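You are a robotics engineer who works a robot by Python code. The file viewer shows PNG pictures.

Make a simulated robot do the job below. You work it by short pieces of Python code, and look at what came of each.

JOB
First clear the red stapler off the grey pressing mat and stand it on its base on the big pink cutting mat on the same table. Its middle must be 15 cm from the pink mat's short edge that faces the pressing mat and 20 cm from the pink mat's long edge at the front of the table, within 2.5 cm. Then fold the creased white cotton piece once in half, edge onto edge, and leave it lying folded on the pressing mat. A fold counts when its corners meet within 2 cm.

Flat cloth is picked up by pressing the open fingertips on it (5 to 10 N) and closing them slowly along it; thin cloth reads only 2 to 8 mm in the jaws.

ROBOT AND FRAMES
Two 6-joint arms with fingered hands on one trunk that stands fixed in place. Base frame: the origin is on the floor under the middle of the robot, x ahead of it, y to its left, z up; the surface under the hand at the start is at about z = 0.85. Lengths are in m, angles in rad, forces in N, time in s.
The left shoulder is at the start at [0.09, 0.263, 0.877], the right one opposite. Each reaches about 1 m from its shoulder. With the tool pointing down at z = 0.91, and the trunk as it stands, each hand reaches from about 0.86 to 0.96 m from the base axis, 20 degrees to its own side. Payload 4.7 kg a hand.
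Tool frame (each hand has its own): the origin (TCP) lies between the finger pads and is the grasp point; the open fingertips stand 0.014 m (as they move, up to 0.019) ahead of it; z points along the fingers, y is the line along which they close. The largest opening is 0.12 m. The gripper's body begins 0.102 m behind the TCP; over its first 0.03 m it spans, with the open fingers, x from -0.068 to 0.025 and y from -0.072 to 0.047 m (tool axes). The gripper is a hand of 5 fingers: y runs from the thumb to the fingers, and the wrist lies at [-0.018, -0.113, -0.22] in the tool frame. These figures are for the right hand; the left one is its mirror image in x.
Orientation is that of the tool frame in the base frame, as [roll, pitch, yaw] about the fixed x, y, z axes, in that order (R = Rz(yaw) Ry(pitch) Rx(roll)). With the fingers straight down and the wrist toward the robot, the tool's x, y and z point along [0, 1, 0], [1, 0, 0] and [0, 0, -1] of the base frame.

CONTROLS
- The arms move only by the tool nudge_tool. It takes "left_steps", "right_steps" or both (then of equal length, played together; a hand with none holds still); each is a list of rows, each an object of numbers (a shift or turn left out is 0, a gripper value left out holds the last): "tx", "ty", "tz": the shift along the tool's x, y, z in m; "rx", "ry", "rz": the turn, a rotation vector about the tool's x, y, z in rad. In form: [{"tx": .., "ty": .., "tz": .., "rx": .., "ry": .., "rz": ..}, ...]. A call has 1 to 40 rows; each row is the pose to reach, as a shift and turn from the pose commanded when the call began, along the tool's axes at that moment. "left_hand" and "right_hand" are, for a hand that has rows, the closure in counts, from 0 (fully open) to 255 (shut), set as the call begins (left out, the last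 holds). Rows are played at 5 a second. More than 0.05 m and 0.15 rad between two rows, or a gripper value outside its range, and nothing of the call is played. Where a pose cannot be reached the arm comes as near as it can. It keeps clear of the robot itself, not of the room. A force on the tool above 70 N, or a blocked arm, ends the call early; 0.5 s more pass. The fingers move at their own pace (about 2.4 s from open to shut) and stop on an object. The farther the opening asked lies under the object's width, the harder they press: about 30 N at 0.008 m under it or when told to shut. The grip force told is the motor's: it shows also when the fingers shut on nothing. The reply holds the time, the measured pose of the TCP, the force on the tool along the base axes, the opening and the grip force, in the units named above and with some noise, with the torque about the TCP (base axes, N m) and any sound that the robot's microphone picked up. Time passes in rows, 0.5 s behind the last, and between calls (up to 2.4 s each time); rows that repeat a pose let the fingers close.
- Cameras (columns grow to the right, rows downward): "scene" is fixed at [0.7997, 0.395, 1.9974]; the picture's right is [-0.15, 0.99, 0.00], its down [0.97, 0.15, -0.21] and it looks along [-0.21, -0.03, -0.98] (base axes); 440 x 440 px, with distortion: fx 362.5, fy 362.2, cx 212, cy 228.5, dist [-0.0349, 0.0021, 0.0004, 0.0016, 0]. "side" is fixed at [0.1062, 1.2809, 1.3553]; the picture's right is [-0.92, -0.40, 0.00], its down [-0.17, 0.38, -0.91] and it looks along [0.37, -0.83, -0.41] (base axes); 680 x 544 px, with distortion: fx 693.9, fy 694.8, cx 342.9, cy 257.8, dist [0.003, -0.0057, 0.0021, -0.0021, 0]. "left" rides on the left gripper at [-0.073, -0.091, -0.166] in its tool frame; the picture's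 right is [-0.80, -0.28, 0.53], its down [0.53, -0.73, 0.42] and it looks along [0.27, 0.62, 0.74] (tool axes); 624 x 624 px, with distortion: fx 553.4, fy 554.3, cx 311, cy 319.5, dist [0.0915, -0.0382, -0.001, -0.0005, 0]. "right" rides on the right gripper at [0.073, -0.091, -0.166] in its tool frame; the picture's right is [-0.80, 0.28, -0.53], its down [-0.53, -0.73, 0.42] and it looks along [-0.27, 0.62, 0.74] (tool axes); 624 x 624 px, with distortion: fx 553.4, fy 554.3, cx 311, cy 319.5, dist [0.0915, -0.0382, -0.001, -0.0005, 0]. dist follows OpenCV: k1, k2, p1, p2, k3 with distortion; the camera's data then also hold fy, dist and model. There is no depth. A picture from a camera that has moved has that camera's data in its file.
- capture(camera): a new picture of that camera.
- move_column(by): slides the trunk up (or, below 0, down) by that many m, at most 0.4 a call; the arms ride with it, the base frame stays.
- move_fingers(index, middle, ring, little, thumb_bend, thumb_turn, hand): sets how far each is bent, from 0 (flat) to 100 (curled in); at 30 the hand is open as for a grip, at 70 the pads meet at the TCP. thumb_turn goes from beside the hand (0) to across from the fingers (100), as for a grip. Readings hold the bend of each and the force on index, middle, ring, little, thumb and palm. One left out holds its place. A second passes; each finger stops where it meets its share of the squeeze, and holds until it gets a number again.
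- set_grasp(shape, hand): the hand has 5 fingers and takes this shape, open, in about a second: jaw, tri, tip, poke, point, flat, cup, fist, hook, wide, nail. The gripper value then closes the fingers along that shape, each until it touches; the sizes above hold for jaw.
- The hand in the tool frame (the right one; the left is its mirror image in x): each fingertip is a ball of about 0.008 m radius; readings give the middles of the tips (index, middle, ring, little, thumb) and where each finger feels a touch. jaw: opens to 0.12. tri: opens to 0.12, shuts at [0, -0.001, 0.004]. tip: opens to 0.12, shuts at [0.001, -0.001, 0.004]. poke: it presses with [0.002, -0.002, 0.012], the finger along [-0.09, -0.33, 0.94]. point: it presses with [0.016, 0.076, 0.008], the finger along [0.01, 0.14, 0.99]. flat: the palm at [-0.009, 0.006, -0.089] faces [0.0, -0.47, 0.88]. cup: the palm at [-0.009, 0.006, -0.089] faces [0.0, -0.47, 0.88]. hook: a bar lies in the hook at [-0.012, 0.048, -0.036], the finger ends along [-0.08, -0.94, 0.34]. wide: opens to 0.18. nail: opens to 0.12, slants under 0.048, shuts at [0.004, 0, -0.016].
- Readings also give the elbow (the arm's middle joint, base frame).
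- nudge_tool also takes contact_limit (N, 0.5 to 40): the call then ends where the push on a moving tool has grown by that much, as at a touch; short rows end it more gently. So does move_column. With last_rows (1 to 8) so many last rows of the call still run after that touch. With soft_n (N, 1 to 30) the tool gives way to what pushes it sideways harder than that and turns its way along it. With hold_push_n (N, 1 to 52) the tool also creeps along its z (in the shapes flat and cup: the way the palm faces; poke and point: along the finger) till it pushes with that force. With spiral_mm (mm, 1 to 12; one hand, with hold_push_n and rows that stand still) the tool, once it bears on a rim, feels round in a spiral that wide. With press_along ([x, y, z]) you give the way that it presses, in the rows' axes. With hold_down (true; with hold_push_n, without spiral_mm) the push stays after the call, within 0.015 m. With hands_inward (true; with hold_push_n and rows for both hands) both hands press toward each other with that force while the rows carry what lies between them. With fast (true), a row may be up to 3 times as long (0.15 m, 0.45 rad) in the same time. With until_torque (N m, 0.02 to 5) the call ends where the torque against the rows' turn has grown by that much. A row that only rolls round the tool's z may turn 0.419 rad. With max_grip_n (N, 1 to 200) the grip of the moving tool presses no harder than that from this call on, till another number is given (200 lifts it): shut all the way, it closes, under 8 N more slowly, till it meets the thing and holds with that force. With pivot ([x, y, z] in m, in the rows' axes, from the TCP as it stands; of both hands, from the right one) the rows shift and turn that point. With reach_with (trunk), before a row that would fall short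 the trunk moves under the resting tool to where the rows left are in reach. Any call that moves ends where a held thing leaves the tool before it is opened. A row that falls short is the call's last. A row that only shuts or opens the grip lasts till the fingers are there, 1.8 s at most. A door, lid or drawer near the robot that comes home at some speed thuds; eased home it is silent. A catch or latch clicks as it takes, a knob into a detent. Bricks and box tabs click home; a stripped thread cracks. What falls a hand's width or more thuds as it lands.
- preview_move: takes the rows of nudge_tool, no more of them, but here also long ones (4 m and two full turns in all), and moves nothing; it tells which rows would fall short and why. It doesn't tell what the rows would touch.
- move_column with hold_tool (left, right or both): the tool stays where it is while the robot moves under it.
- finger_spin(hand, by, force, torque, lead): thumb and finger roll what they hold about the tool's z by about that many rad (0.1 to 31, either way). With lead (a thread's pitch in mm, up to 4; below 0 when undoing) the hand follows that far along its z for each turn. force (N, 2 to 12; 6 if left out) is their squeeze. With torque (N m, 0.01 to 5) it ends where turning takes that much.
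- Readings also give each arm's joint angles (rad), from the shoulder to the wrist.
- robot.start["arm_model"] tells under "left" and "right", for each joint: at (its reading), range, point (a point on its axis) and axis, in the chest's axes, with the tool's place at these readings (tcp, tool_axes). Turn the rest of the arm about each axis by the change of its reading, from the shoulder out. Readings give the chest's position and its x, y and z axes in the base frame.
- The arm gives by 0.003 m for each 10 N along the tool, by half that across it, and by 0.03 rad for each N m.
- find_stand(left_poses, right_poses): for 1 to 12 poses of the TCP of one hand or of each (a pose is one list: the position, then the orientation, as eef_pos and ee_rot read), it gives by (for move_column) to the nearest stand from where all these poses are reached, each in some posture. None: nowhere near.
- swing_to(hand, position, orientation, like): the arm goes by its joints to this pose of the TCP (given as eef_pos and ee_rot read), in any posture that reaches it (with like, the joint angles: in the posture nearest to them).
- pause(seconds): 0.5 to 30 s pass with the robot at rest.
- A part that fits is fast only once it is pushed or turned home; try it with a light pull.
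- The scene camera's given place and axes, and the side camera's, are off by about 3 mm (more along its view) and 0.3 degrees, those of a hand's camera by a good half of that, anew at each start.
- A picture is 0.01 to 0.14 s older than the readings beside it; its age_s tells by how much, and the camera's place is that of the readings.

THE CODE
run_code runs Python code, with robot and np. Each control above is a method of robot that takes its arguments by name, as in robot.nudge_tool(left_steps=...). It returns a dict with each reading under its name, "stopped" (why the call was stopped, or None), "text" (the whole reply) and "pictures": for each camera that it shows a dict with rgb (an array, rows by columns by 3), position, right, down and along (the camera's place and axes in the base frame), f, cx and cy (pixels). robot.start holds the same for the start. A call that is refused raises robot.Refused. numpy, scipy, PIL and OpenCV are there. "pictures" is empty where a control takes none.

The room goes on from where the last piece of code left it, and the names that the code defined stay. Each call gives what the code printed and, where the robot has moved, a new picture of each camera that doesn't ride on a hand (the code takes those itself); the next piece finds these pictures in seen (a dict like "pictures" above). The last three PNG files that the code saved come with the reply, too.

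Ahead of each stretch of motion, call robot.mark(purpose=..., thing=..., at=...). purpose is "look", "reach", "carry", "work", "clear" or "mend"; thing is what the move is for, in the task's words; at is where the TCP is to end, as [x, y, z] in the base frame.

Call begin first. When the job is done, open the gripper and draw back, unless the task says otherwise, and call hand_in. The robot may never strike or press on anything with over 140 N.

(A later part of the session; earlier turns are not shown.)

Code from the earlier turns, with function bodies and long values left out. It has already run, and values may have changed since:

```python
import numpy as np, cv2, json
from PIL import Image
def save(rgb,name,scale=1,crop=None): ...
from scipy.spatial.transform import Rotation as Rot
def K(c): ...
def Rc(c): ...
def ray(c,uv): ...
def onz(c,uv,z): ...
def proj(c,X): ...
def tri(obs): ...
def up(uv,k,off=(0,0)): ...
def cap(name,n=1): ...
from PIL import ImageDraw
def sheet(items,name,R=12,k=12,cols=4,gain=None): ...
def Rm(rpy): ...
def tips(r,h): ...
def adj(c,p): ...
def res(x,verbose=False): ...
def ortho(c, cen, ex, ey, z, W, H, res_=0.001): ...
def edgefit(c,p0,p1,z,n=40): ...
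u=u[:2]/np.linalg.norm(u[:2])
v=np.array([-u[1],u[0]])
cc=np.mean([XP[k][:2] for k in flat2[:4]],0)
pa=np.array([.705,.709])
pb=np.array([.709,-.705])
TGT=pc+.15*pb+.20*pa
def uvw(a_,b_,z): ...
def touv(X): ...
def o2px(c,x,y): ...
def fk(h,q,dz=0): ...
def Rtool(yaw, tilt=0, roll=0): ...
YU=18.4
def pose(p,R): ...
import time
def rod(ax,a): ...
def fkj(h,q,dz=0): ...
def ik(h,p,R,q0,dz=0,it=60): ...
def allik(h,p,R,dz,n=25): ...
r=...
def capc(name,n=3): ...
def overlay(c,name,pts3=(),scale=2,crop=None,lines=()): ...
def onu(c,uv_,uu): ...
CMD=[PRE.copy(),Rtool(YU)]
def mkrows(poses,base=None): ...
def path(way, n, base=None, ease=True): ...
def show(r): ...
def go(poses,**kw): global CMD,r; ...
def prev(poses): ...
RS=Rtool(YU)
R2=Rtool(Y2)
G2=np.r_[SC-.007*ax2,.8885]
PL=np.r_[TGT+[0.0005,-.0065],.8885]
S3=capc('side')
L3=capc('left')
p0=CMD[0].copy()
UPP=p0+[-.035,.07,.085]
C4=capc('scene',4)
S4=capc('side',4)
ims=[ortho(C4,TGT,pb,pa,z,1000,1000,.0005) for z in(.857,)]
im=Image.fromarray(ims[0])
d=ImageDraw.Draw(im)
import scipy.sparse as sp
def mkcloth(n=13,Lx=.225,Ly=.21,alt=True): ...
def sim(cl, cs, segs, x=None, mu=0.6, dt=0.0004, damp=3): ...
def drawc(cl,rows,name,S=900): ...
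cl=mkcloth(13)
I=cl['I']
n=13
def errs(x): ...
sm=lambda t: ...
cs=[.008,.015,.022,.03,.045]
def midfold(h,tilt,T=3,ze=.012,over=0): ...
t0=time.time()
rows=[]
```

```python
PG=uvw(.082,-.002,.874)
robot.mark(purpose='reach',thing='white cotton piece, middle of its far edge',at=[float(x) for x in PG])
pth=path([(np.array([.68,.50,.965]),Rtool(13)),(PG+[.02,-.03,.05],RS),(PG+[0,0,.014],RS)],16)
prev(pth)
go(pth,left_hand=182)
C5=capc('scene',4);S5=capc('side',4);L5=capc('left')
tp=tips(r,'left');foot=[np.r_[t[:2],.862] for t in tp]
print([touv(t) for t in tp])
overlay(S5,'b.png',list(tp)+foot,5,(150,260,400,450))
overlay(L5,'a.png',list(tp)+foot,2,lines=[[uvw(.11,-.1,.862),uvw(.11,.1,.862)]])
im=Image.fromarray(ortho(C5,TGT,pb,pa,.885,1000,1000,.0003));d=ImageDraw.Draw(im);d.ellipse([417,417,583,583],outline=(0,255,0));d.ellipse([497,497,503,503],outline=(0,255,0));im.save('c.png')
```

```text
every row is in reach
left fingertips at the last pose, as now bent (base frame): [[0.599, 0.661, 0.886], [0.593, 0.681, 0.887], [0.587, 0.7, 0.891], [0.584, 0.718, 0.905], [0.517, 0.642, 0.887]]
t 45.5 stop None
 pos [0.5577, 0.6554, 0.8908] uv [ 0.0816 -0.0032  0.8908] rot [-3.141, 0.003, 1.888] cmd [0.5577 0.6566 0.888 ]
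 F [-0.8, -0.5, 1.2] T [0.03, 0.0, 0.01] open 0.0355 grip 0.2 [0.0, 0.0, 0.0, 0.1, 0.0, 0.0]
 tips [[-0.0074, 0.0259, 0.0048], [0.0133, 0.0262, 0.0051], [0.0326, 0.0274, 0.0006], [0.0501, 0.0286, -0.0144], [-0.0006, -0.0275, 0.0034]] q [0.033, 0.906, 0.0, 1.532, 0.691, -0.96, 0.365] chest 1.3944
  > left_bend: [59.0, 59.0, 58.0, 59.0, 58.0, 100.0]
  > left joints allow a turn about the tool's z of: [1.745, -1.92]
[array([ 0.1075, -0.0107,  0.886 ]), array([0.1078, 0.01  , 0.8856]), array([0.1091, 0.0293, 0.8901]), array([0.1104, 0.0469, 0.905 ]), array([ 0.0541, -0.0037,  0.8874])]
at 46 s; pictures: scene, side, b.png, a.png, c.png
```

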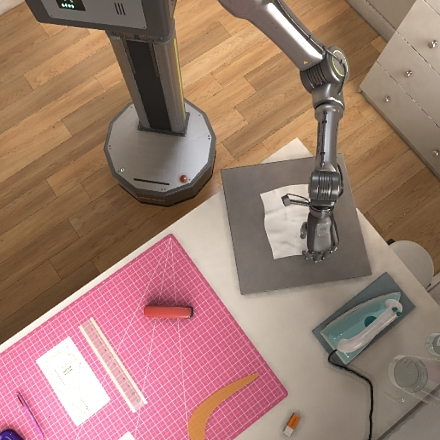

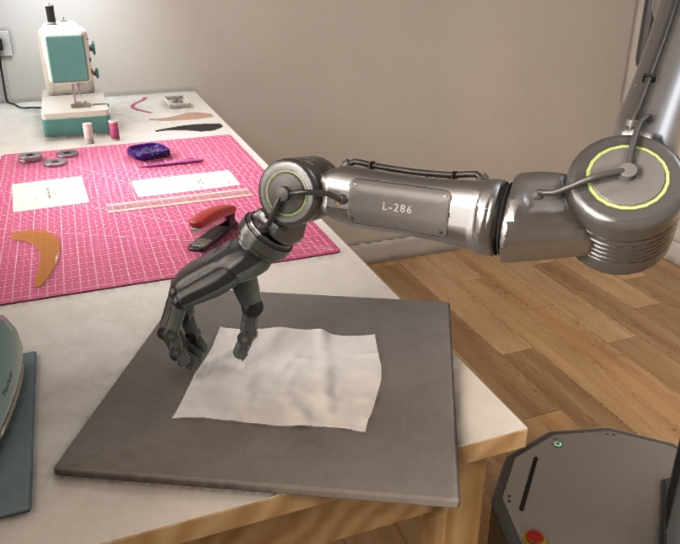

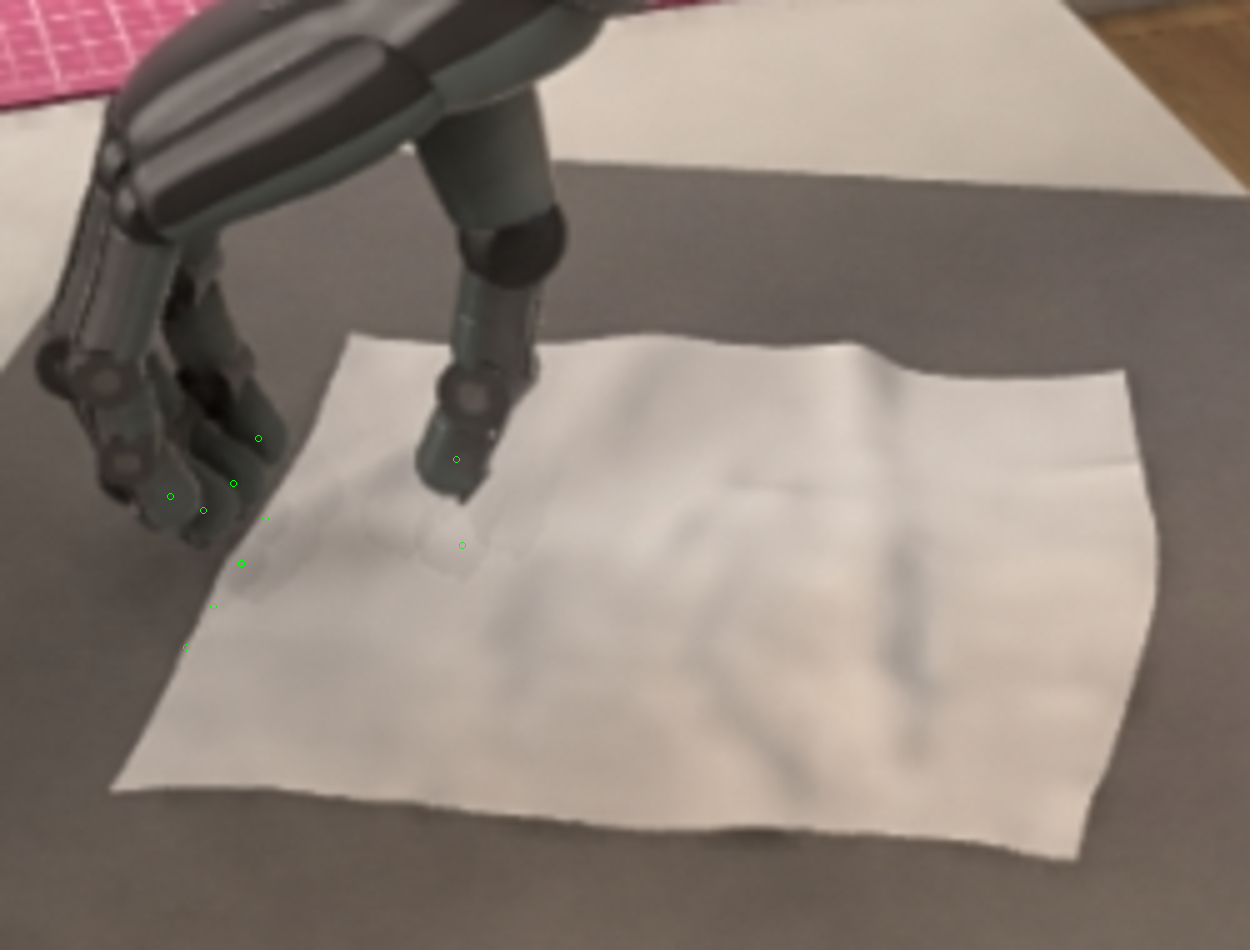

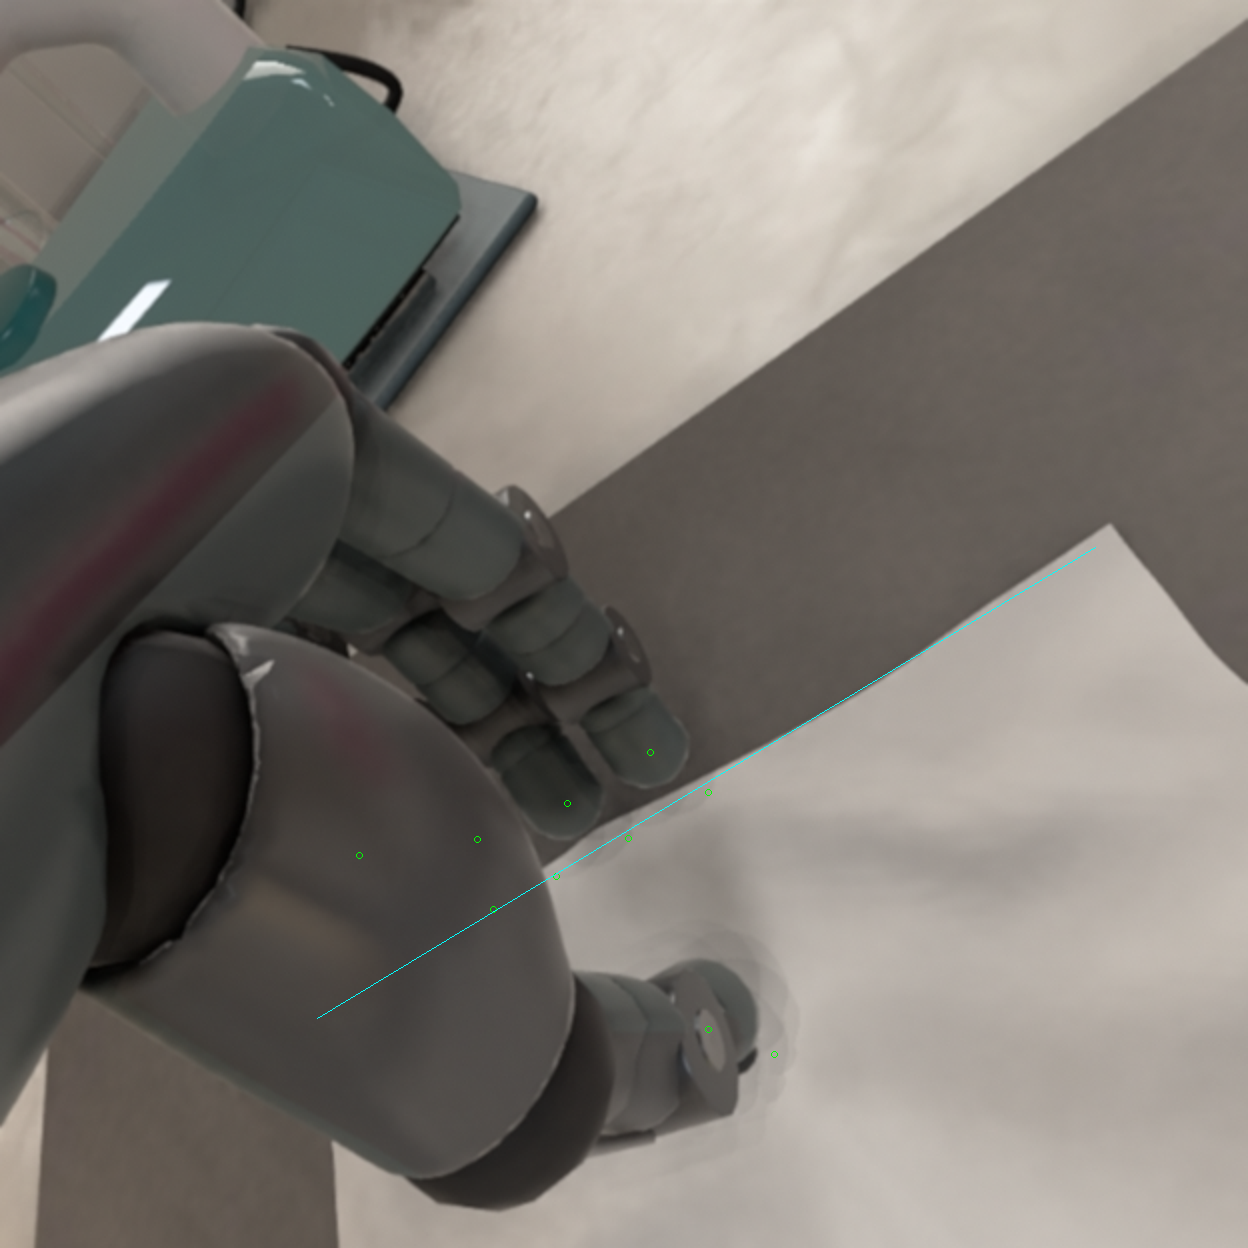

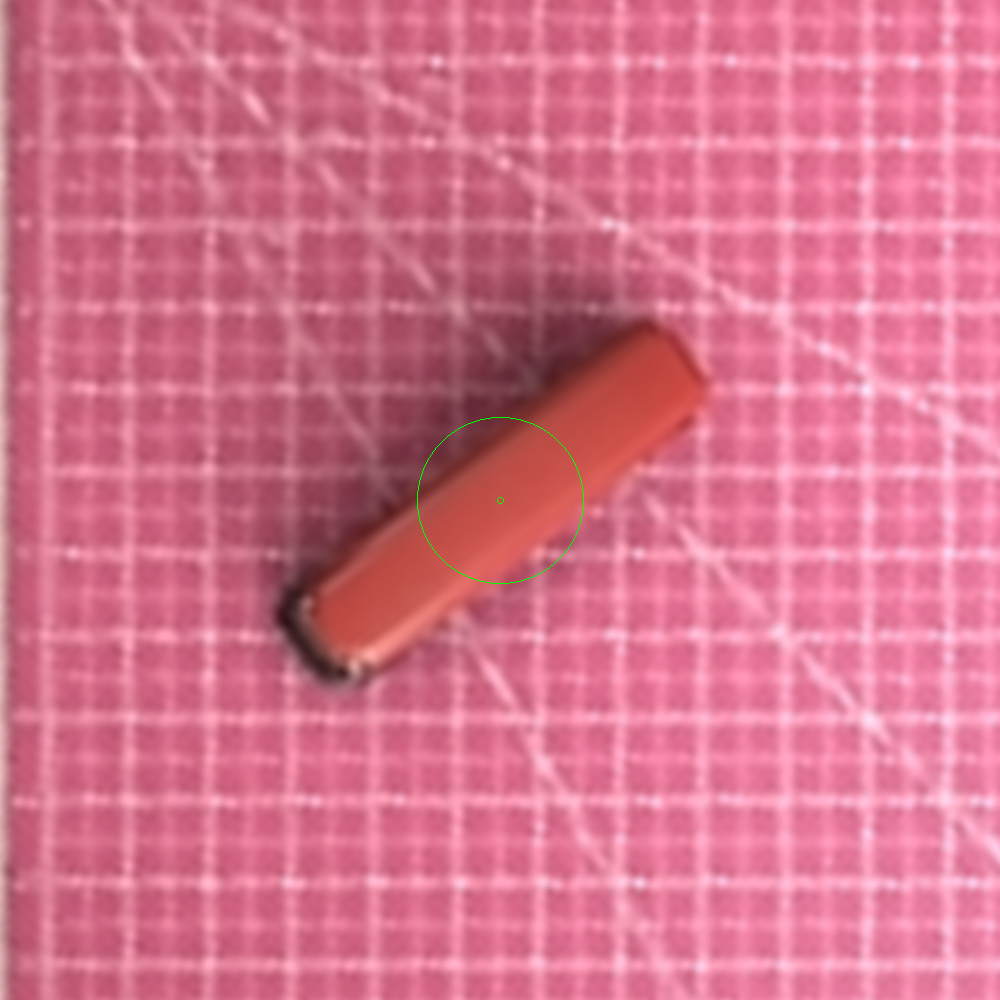

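```python
PG=uvw(.078,-.001,.874)
go([(PG+[0,0,z],RS) for z in(.010,.006,.003,.001,-.001,-.003,-.005)],contact_limit=3)
CMD[1]=RS
go([(CMD[0],RS)]*4,hold_push_n=7)
def look(n=3):
    global C5,S5,L5
    C5=capc('scene',n);S5=capc('side',n);L5=capc('left',n)
    overlay(S5,'b.png',[],4.5,(140,250,420,460))
    overlay(L5,'a.png',[],1.5)
    ims=[ortho(c,cc,-v,-u,.863,700,700,.0005) for c in(C5,S5)]
    im=Image.fromarray(np.hstack(ims));d=ImageDraw.Draw(im)
    for k in(0,1):
        for a_ in np.arange(-.15,.151,.05):
            for b_ in np.arange(-.15,.151,.05):
                x,y=700*k+350-b_/.0005,350-a_/.0005;d.ellipse([x-1.5,y-1.5,x+1.5,y+1.5],fill=(0,200,0))
    im.save('c.png')
look()
```

```text
t 47.6 stop stopped in row 7 (left hand): the force on the tool changed by as much as was asked; the commanded pose now lies on the row's line, as far along as the tool got
 pos [0.5538, 0.6543, 0.8779] uv [ 0.0775 -0.003   0.8779] rot [-3.14, 0.001, 1.888] cmd [0.5538 0.6543 0.8779]
 F [-0.4, -0.4, 2.5] T [-0.01, 0.01, -0.02] open 0.035 grip 0.0 [0.0, 0.1, 0.1, 0.1, 0.0, 0.1]
 tips [[-0.0067, 0.0252, 0.0053], [0.0126, 0.0258, 0.004], [0.0326, 0.0274, 0.0006], [0.0501, 0.0286, -0.0144], [-0.0006, -0.0275, 0.0034]] q [0.026, 0.885, 0.0, 1.51, 0.677, -0.937, 0.347] chest 1.3944
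  > left_bend: [59.0, 59.0, 58.0, 59.0, 58.0, 100.0]
  > left joints allow a turn about the tool's z of: [1.745, -2.793]
  > stopped in row 7 (left hand): the force on the tool changed by as much as was asked; the commanded pose now lies on the row's line, as far along as the tool got
t 48.7 stop None
 pos [0.5537, 0.6539, 0.878] uv [ 0.0773 -0.0033  0.878 ] rot [3.139, 0.001, 1.888] cmd [0.5537 0.6539 0.878 ]
 F [0.2, 1.4, 7.6] T [0.02, -0.14, 0.04] open 0.0341 grip 0.0 [1.0, 0.0, 0.1, 0.2, 0.0, 0.0]
 tips [[-0.0067, 0.0252, 0.0053], [0.0126, 0.0258, 0.004], [0.0326, 0.0274, 0.0006], [0.0501, 0.0286, -0.0144], [-0.0006, -0.0275, 0.0034]] q [0.024, 0.883, 0.0, 1.51, 0.675, -0.932, 0.347] chest 1.3952
  > left_mean force: [-0.9, 0.73, 5.74]
  > left_bend: [59.0, 59.0, 58.0, 59.0, 58.0, 100.0]
  > left_touch: [[-0.011, 0.0255, 0.0152], -, -, -, -]
  > left joints allow a turn about the tool's z of: [1.745, -2.793]
at 49 s; pictures: scene, side, b.png, a.png, c.png
```

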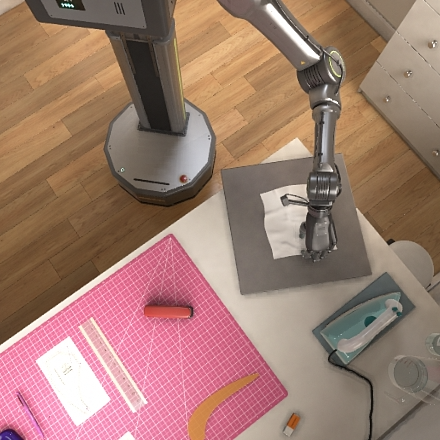

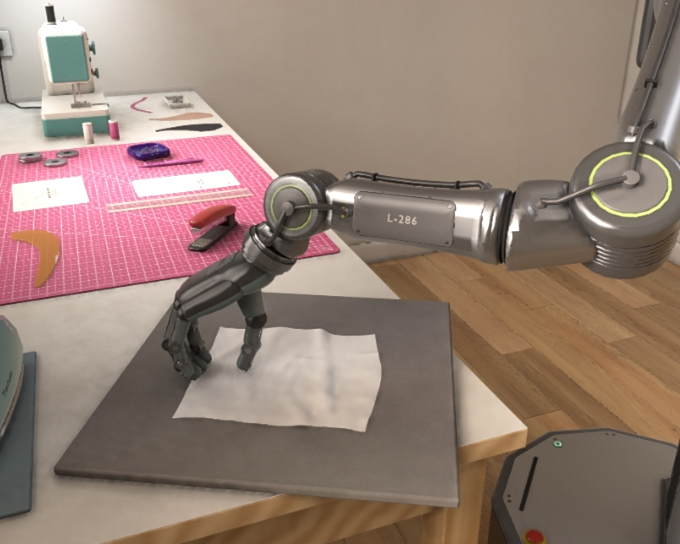

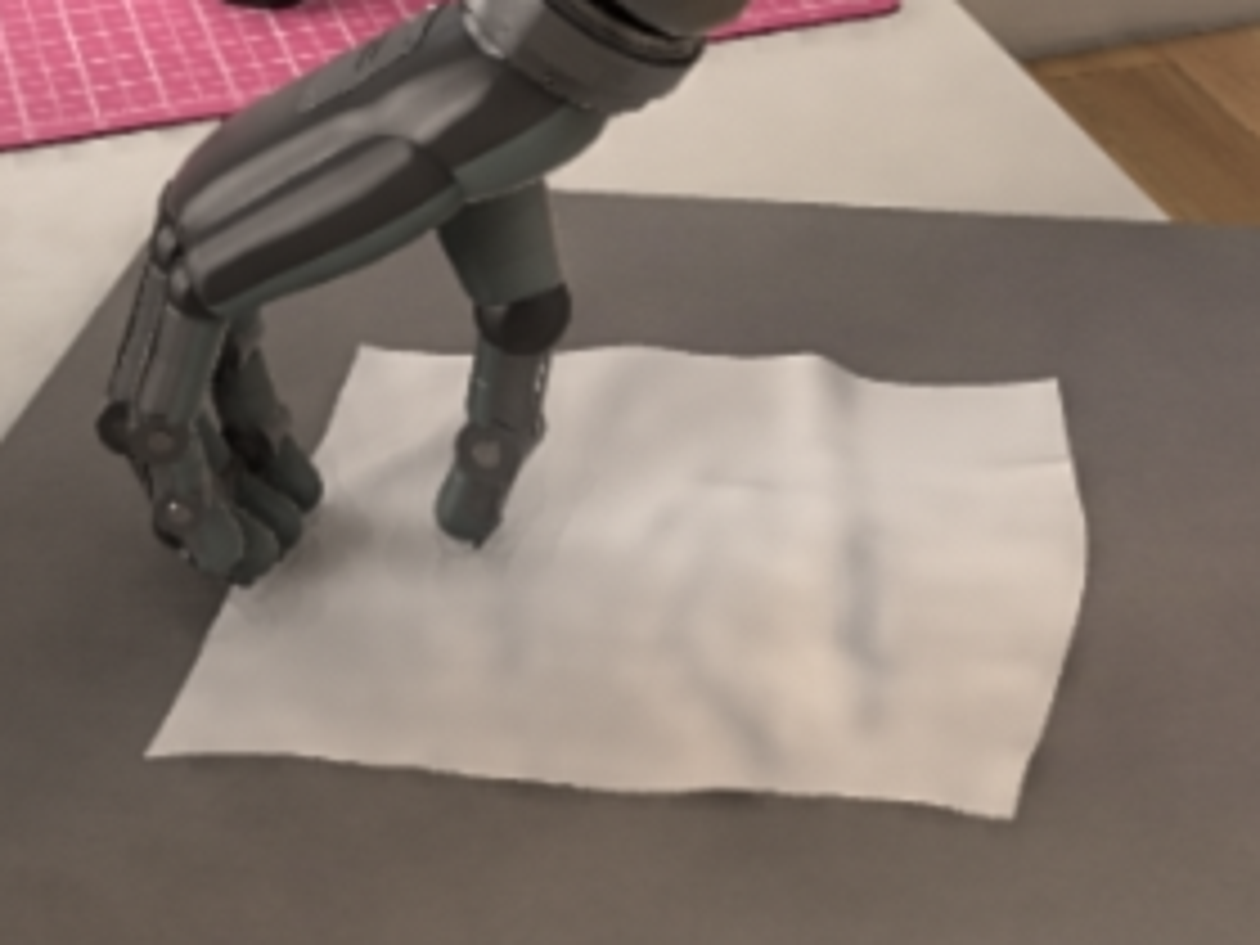

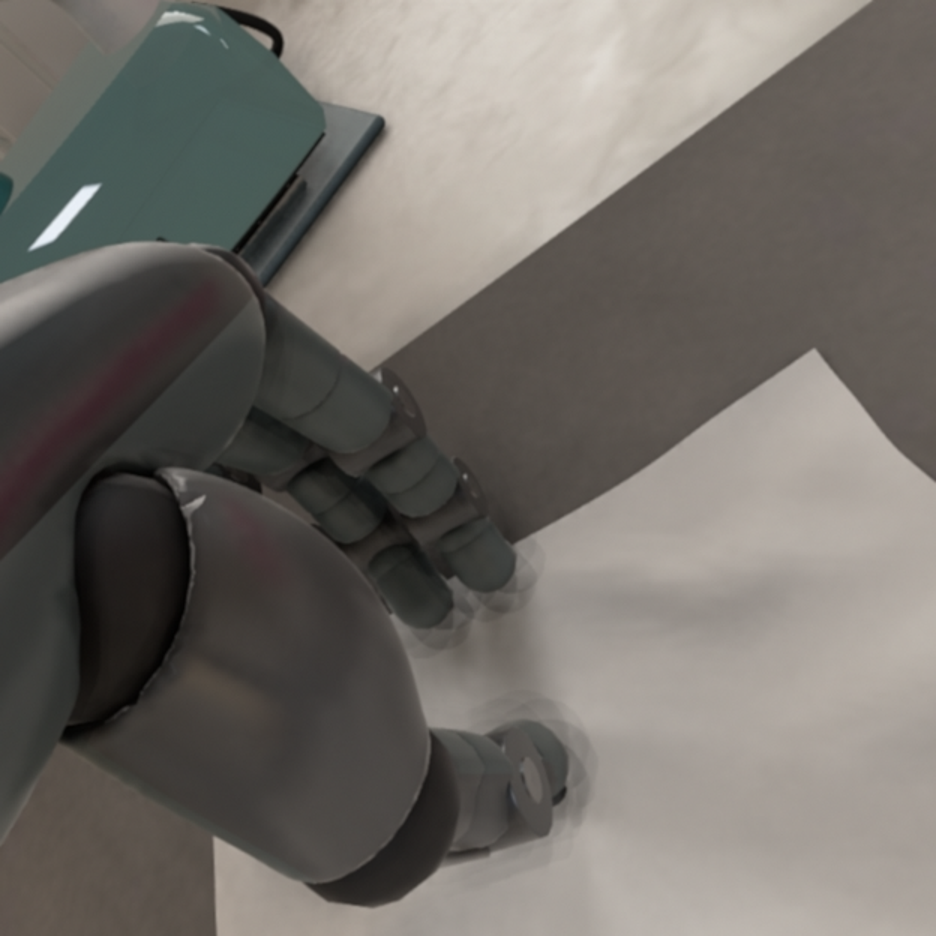

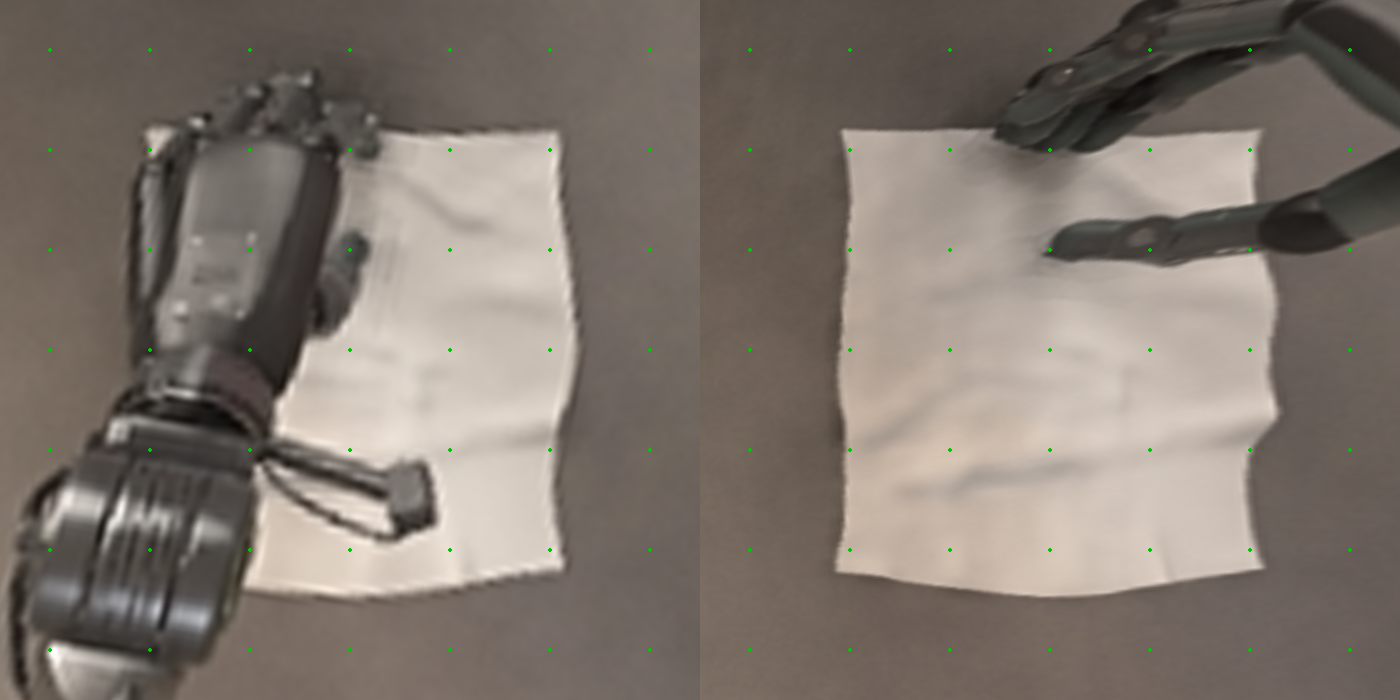

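```python
robot.mark(purpose='work',thing='white cotton piece: pinch up its far edge',at=[float(x) for x in CMD[0]])
R1=Rtool(YU,1.0)
go([(CMD[0],R1)]*11,hold_push_n=7,left_hand=255,max_grip_n=7.5)
look()
```

```text
t 51.1 stop None
 pos [0.5537, 0.6545, 0.8769] uv [ 0.0775 -0.0028  0.8769] rot [3.128, -0.003, 1.888] cmd [0.5537 0.6545 0.8769]
 F [-0.4, -0.7, 4.9] T [-0.02, 0.08, -0.02] open 0.0 grip 7.3 [0.0, 0.0, 0.1, 0.1, 0.1, 0.0]
 tips [[-0.0068, 0.0019, 0.0053], [0.0126, 0.0022, 0.004], [0.0329, 0.0014, 0.0], [0.0503, 0.0027, -0.0142], [0.0009, -0.0078, 0.0031]] q [0.019, 0.88, 0.0, 1.517, 0.658, -0.923, 0.356] chest 1.3951
  > left_mean force: [-1.74, -0.72, 6.69]
  > left_bend: [70.0, 71.0, 71.0, 71.0, 70.0, 100.0]
  > left joints allow a turn about the tool's z of: [1.745, -2.793]
at 51 s; pictures: scene, side, b.png, a.png, c.png
```

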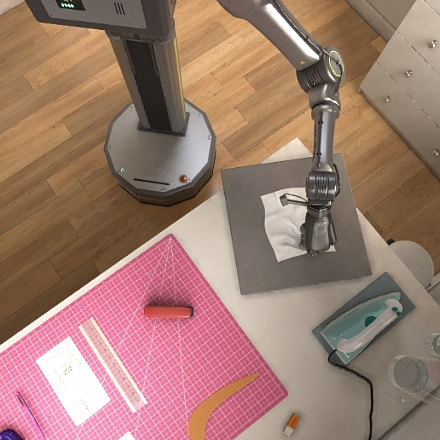

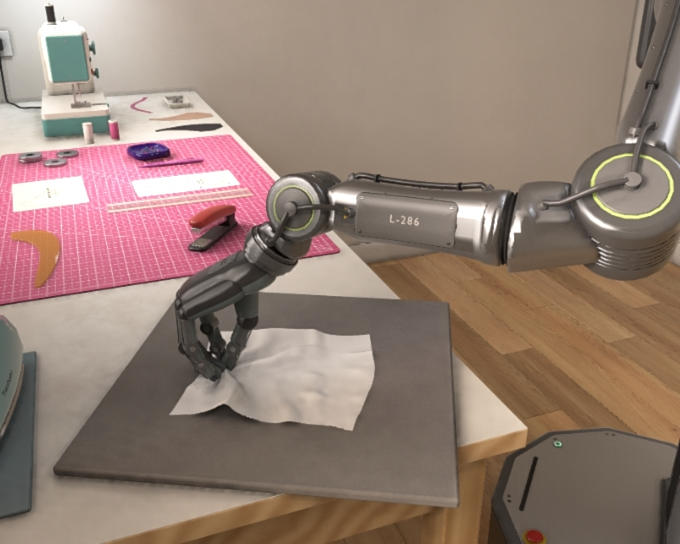

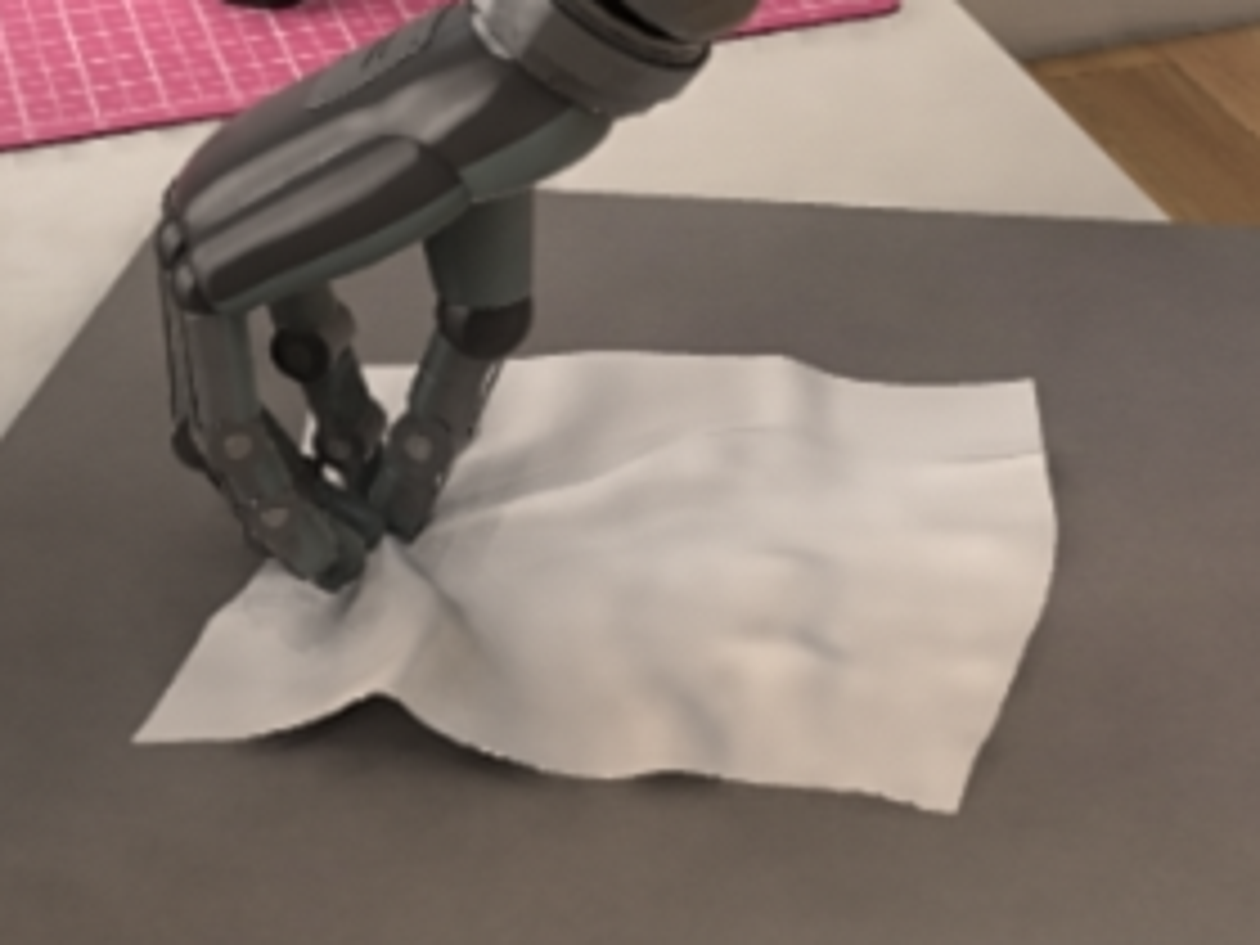

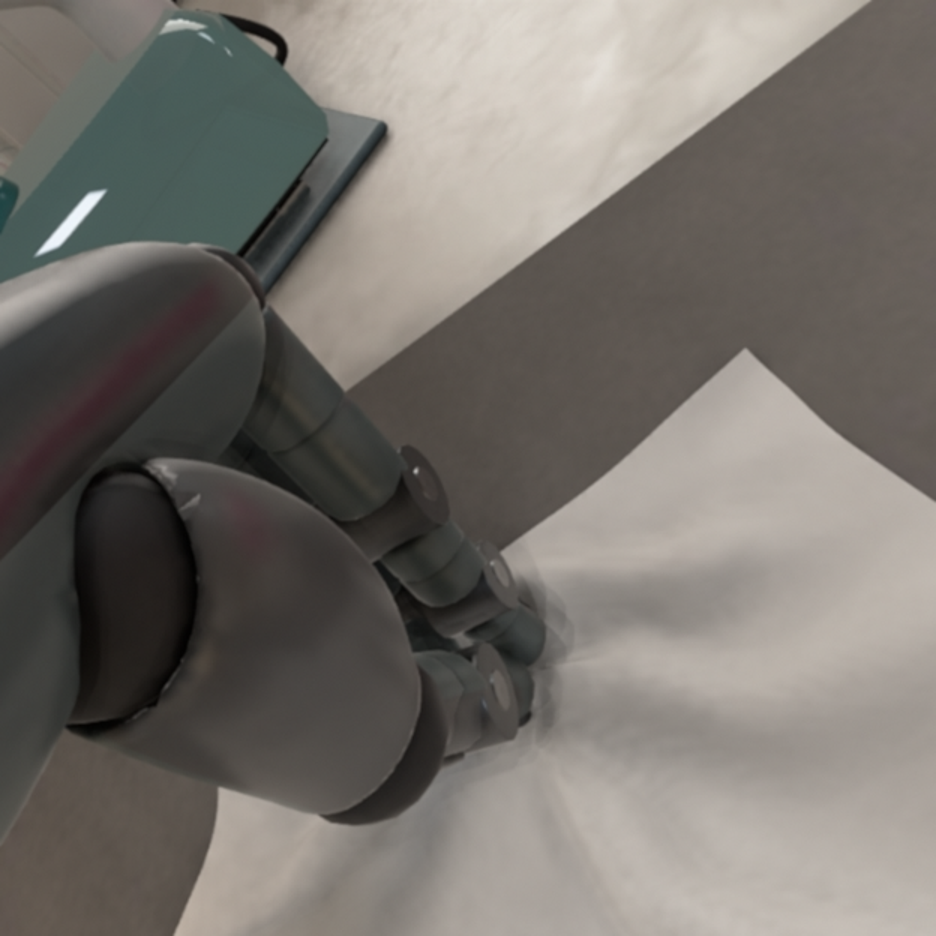

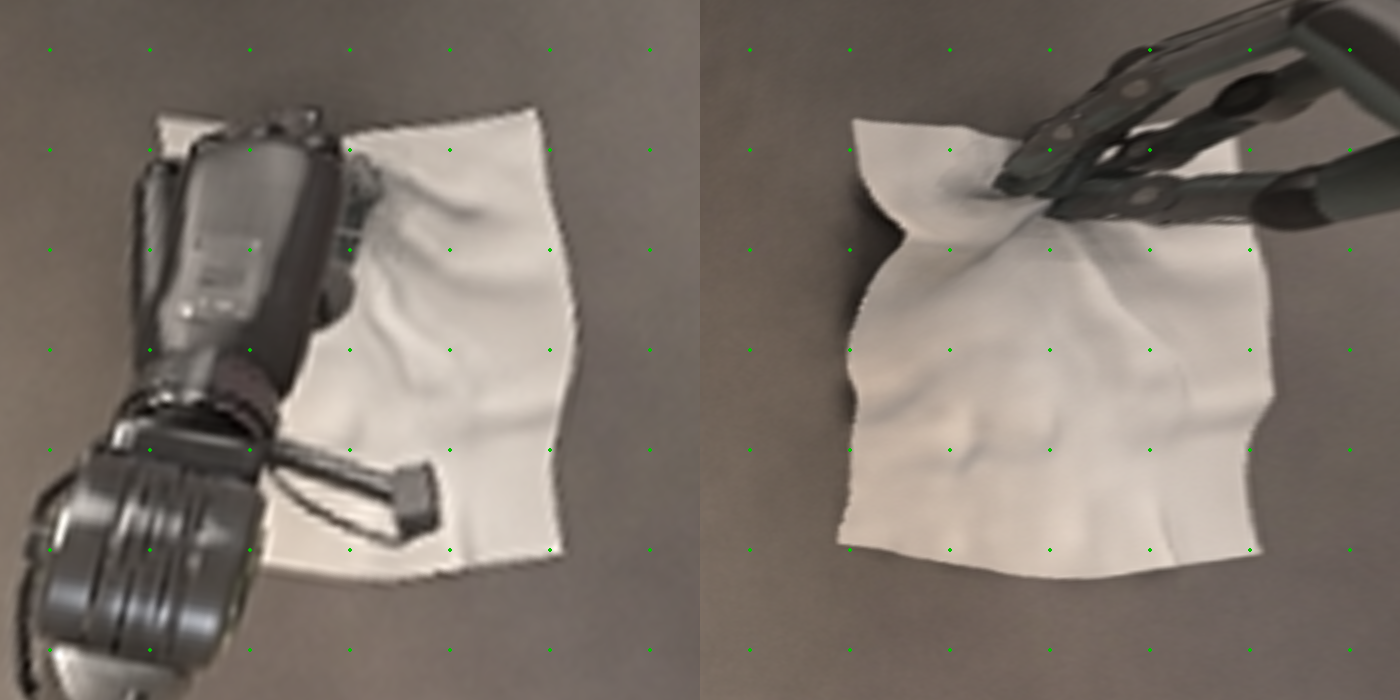

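```python
robot.mark(purpose='work',thing='white cotton piece: fold the far edge onto the near edge',at=[float(x) for x in uvw(-.07,0,.885)])
CMD[1]=R1
go(path([(uvw(.076,-.002,.892),R1),(uvw(.068,-.002,.915),Rtool(YU,5))],7))
look()
```

```text
t 52.9 stop None
 pos [0.5452, 0.6521, 0.9106] uv [ 0.0687 -0.0024  0.9106] rot [3.056, 0.001, 1.891] cmd [0.5444 0.6522 0.915 ]
 F [0.1, -0.3, 0.6] T [-0.02, 0.01, 0.02] open 0.0 grip 7.5 [0.1, 0.0, 0.1, 0.1, 0.0, 0.0]
 tips [[-0.0068, 0.0015, 0.0043], [0.0126, 0.0022, 0.004], [0.0326, 0.0048, 0.0004], [0.0502, 0.0064, -0.0146], [0.0021, -0.0084, 0.0022]] q [-0.054, 0.949, 0.0, 1.649, 0.632, -0.89, 0.48] chest 1.395
  > left_bend: [70.0, 71.0, 71.0, 71.0, 70.0, 100.0]
  > left joints allow a turn about the tool's z of: [2.793, -1.745]
at 54 s; pictures: scene, side, b.png, a.png, c.png
```

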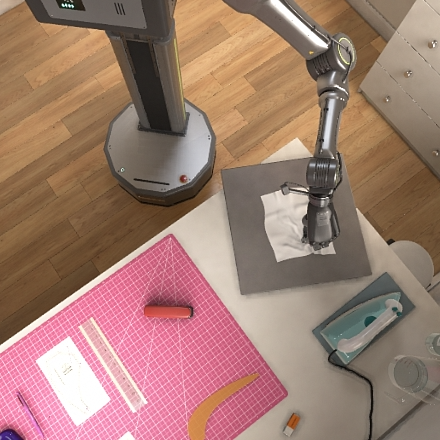

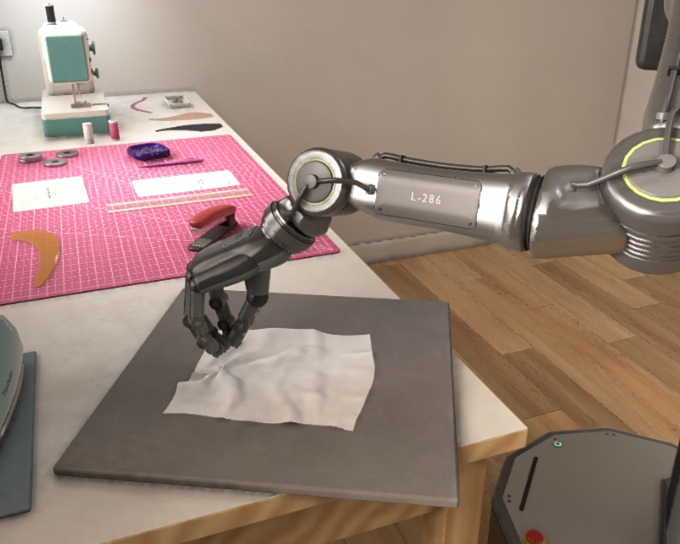

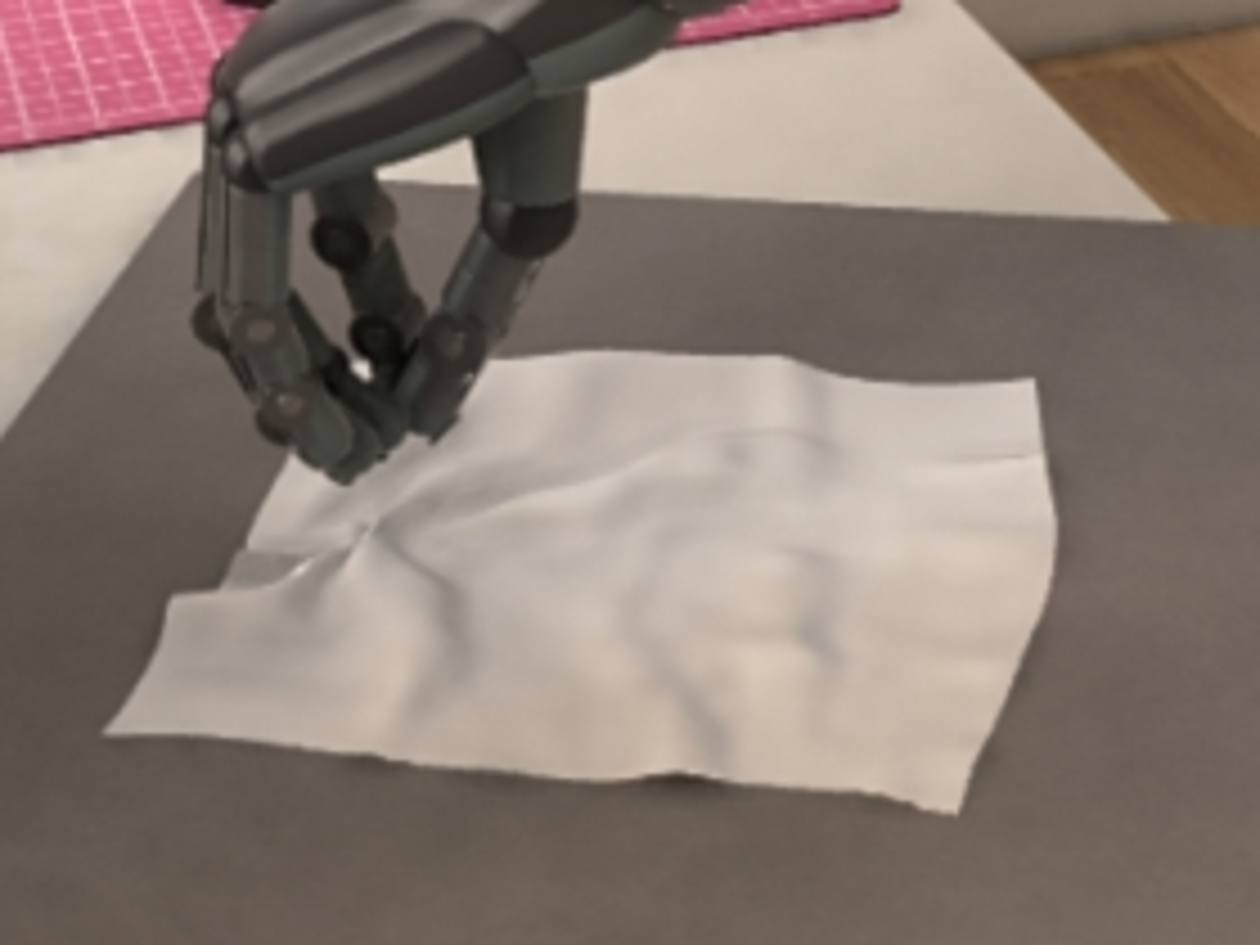

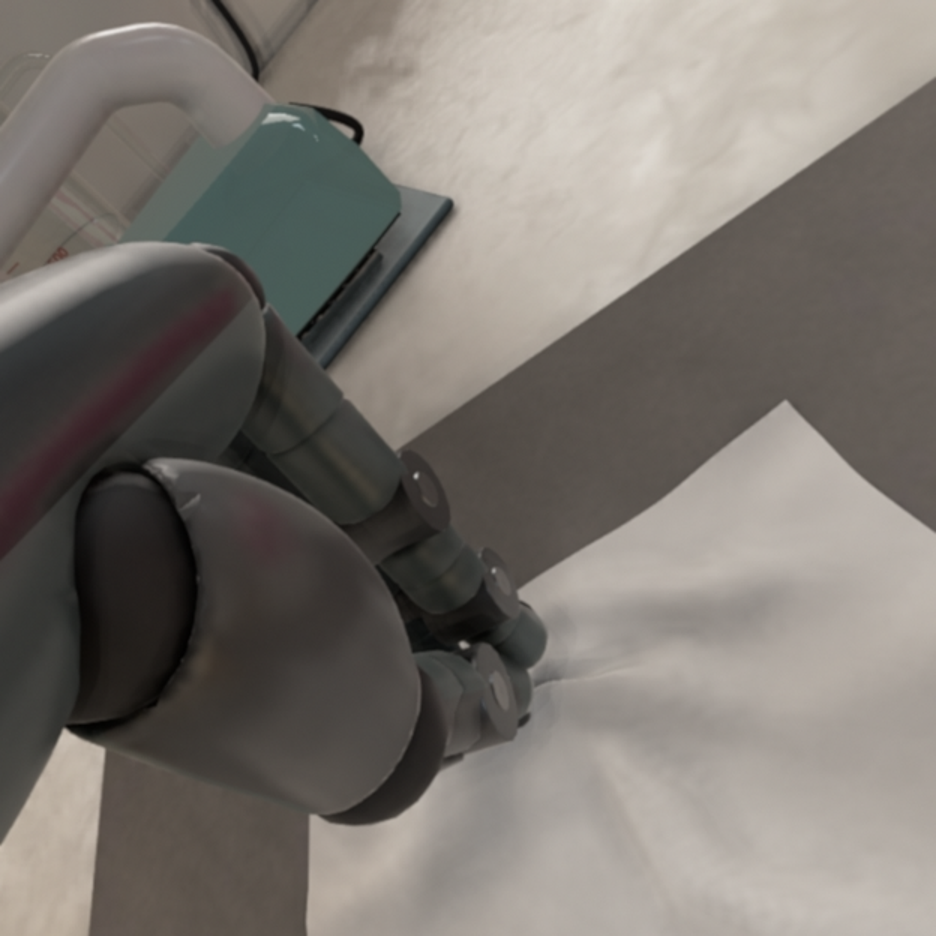

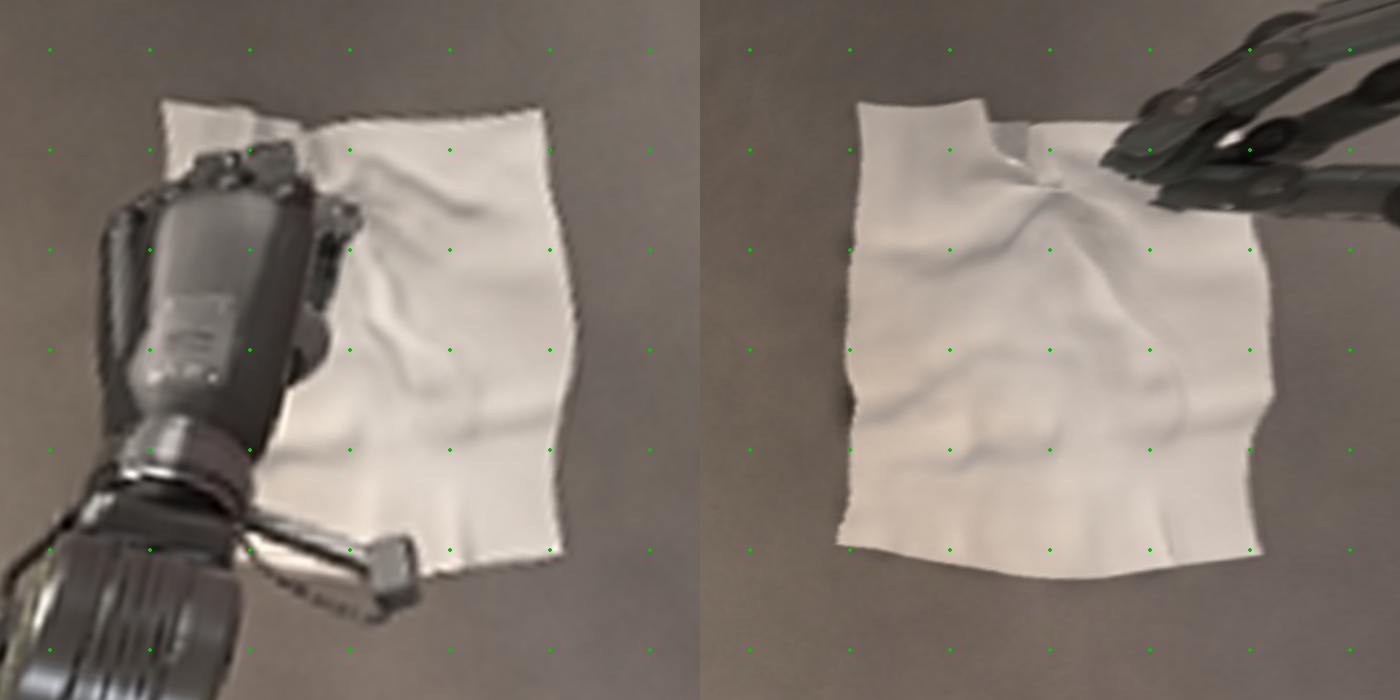

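```python
C5=capc('scene',8);S5=capc('side',8);L5=capc('left',8)
def enh(rgb,lo=120,hi=235): 
    g=np.asarray(rgb,float).mean(-1);return np.repeat(np.clip((g-lo)/(hi-lo),0,1)[...,None]*255,3,-1)
save(enh(S5['rgb'],90,215),'a.png',6,(155,315,385,440))
save(enh(L5['rgb'],80,200),'b.png',3,(180,250,624,624))
save(enh(C5['rgb'],110,245),'c.png',12,(255,182,345,268))
```

```text
at 60 s; pictures: a.png, b.png, c.png
```

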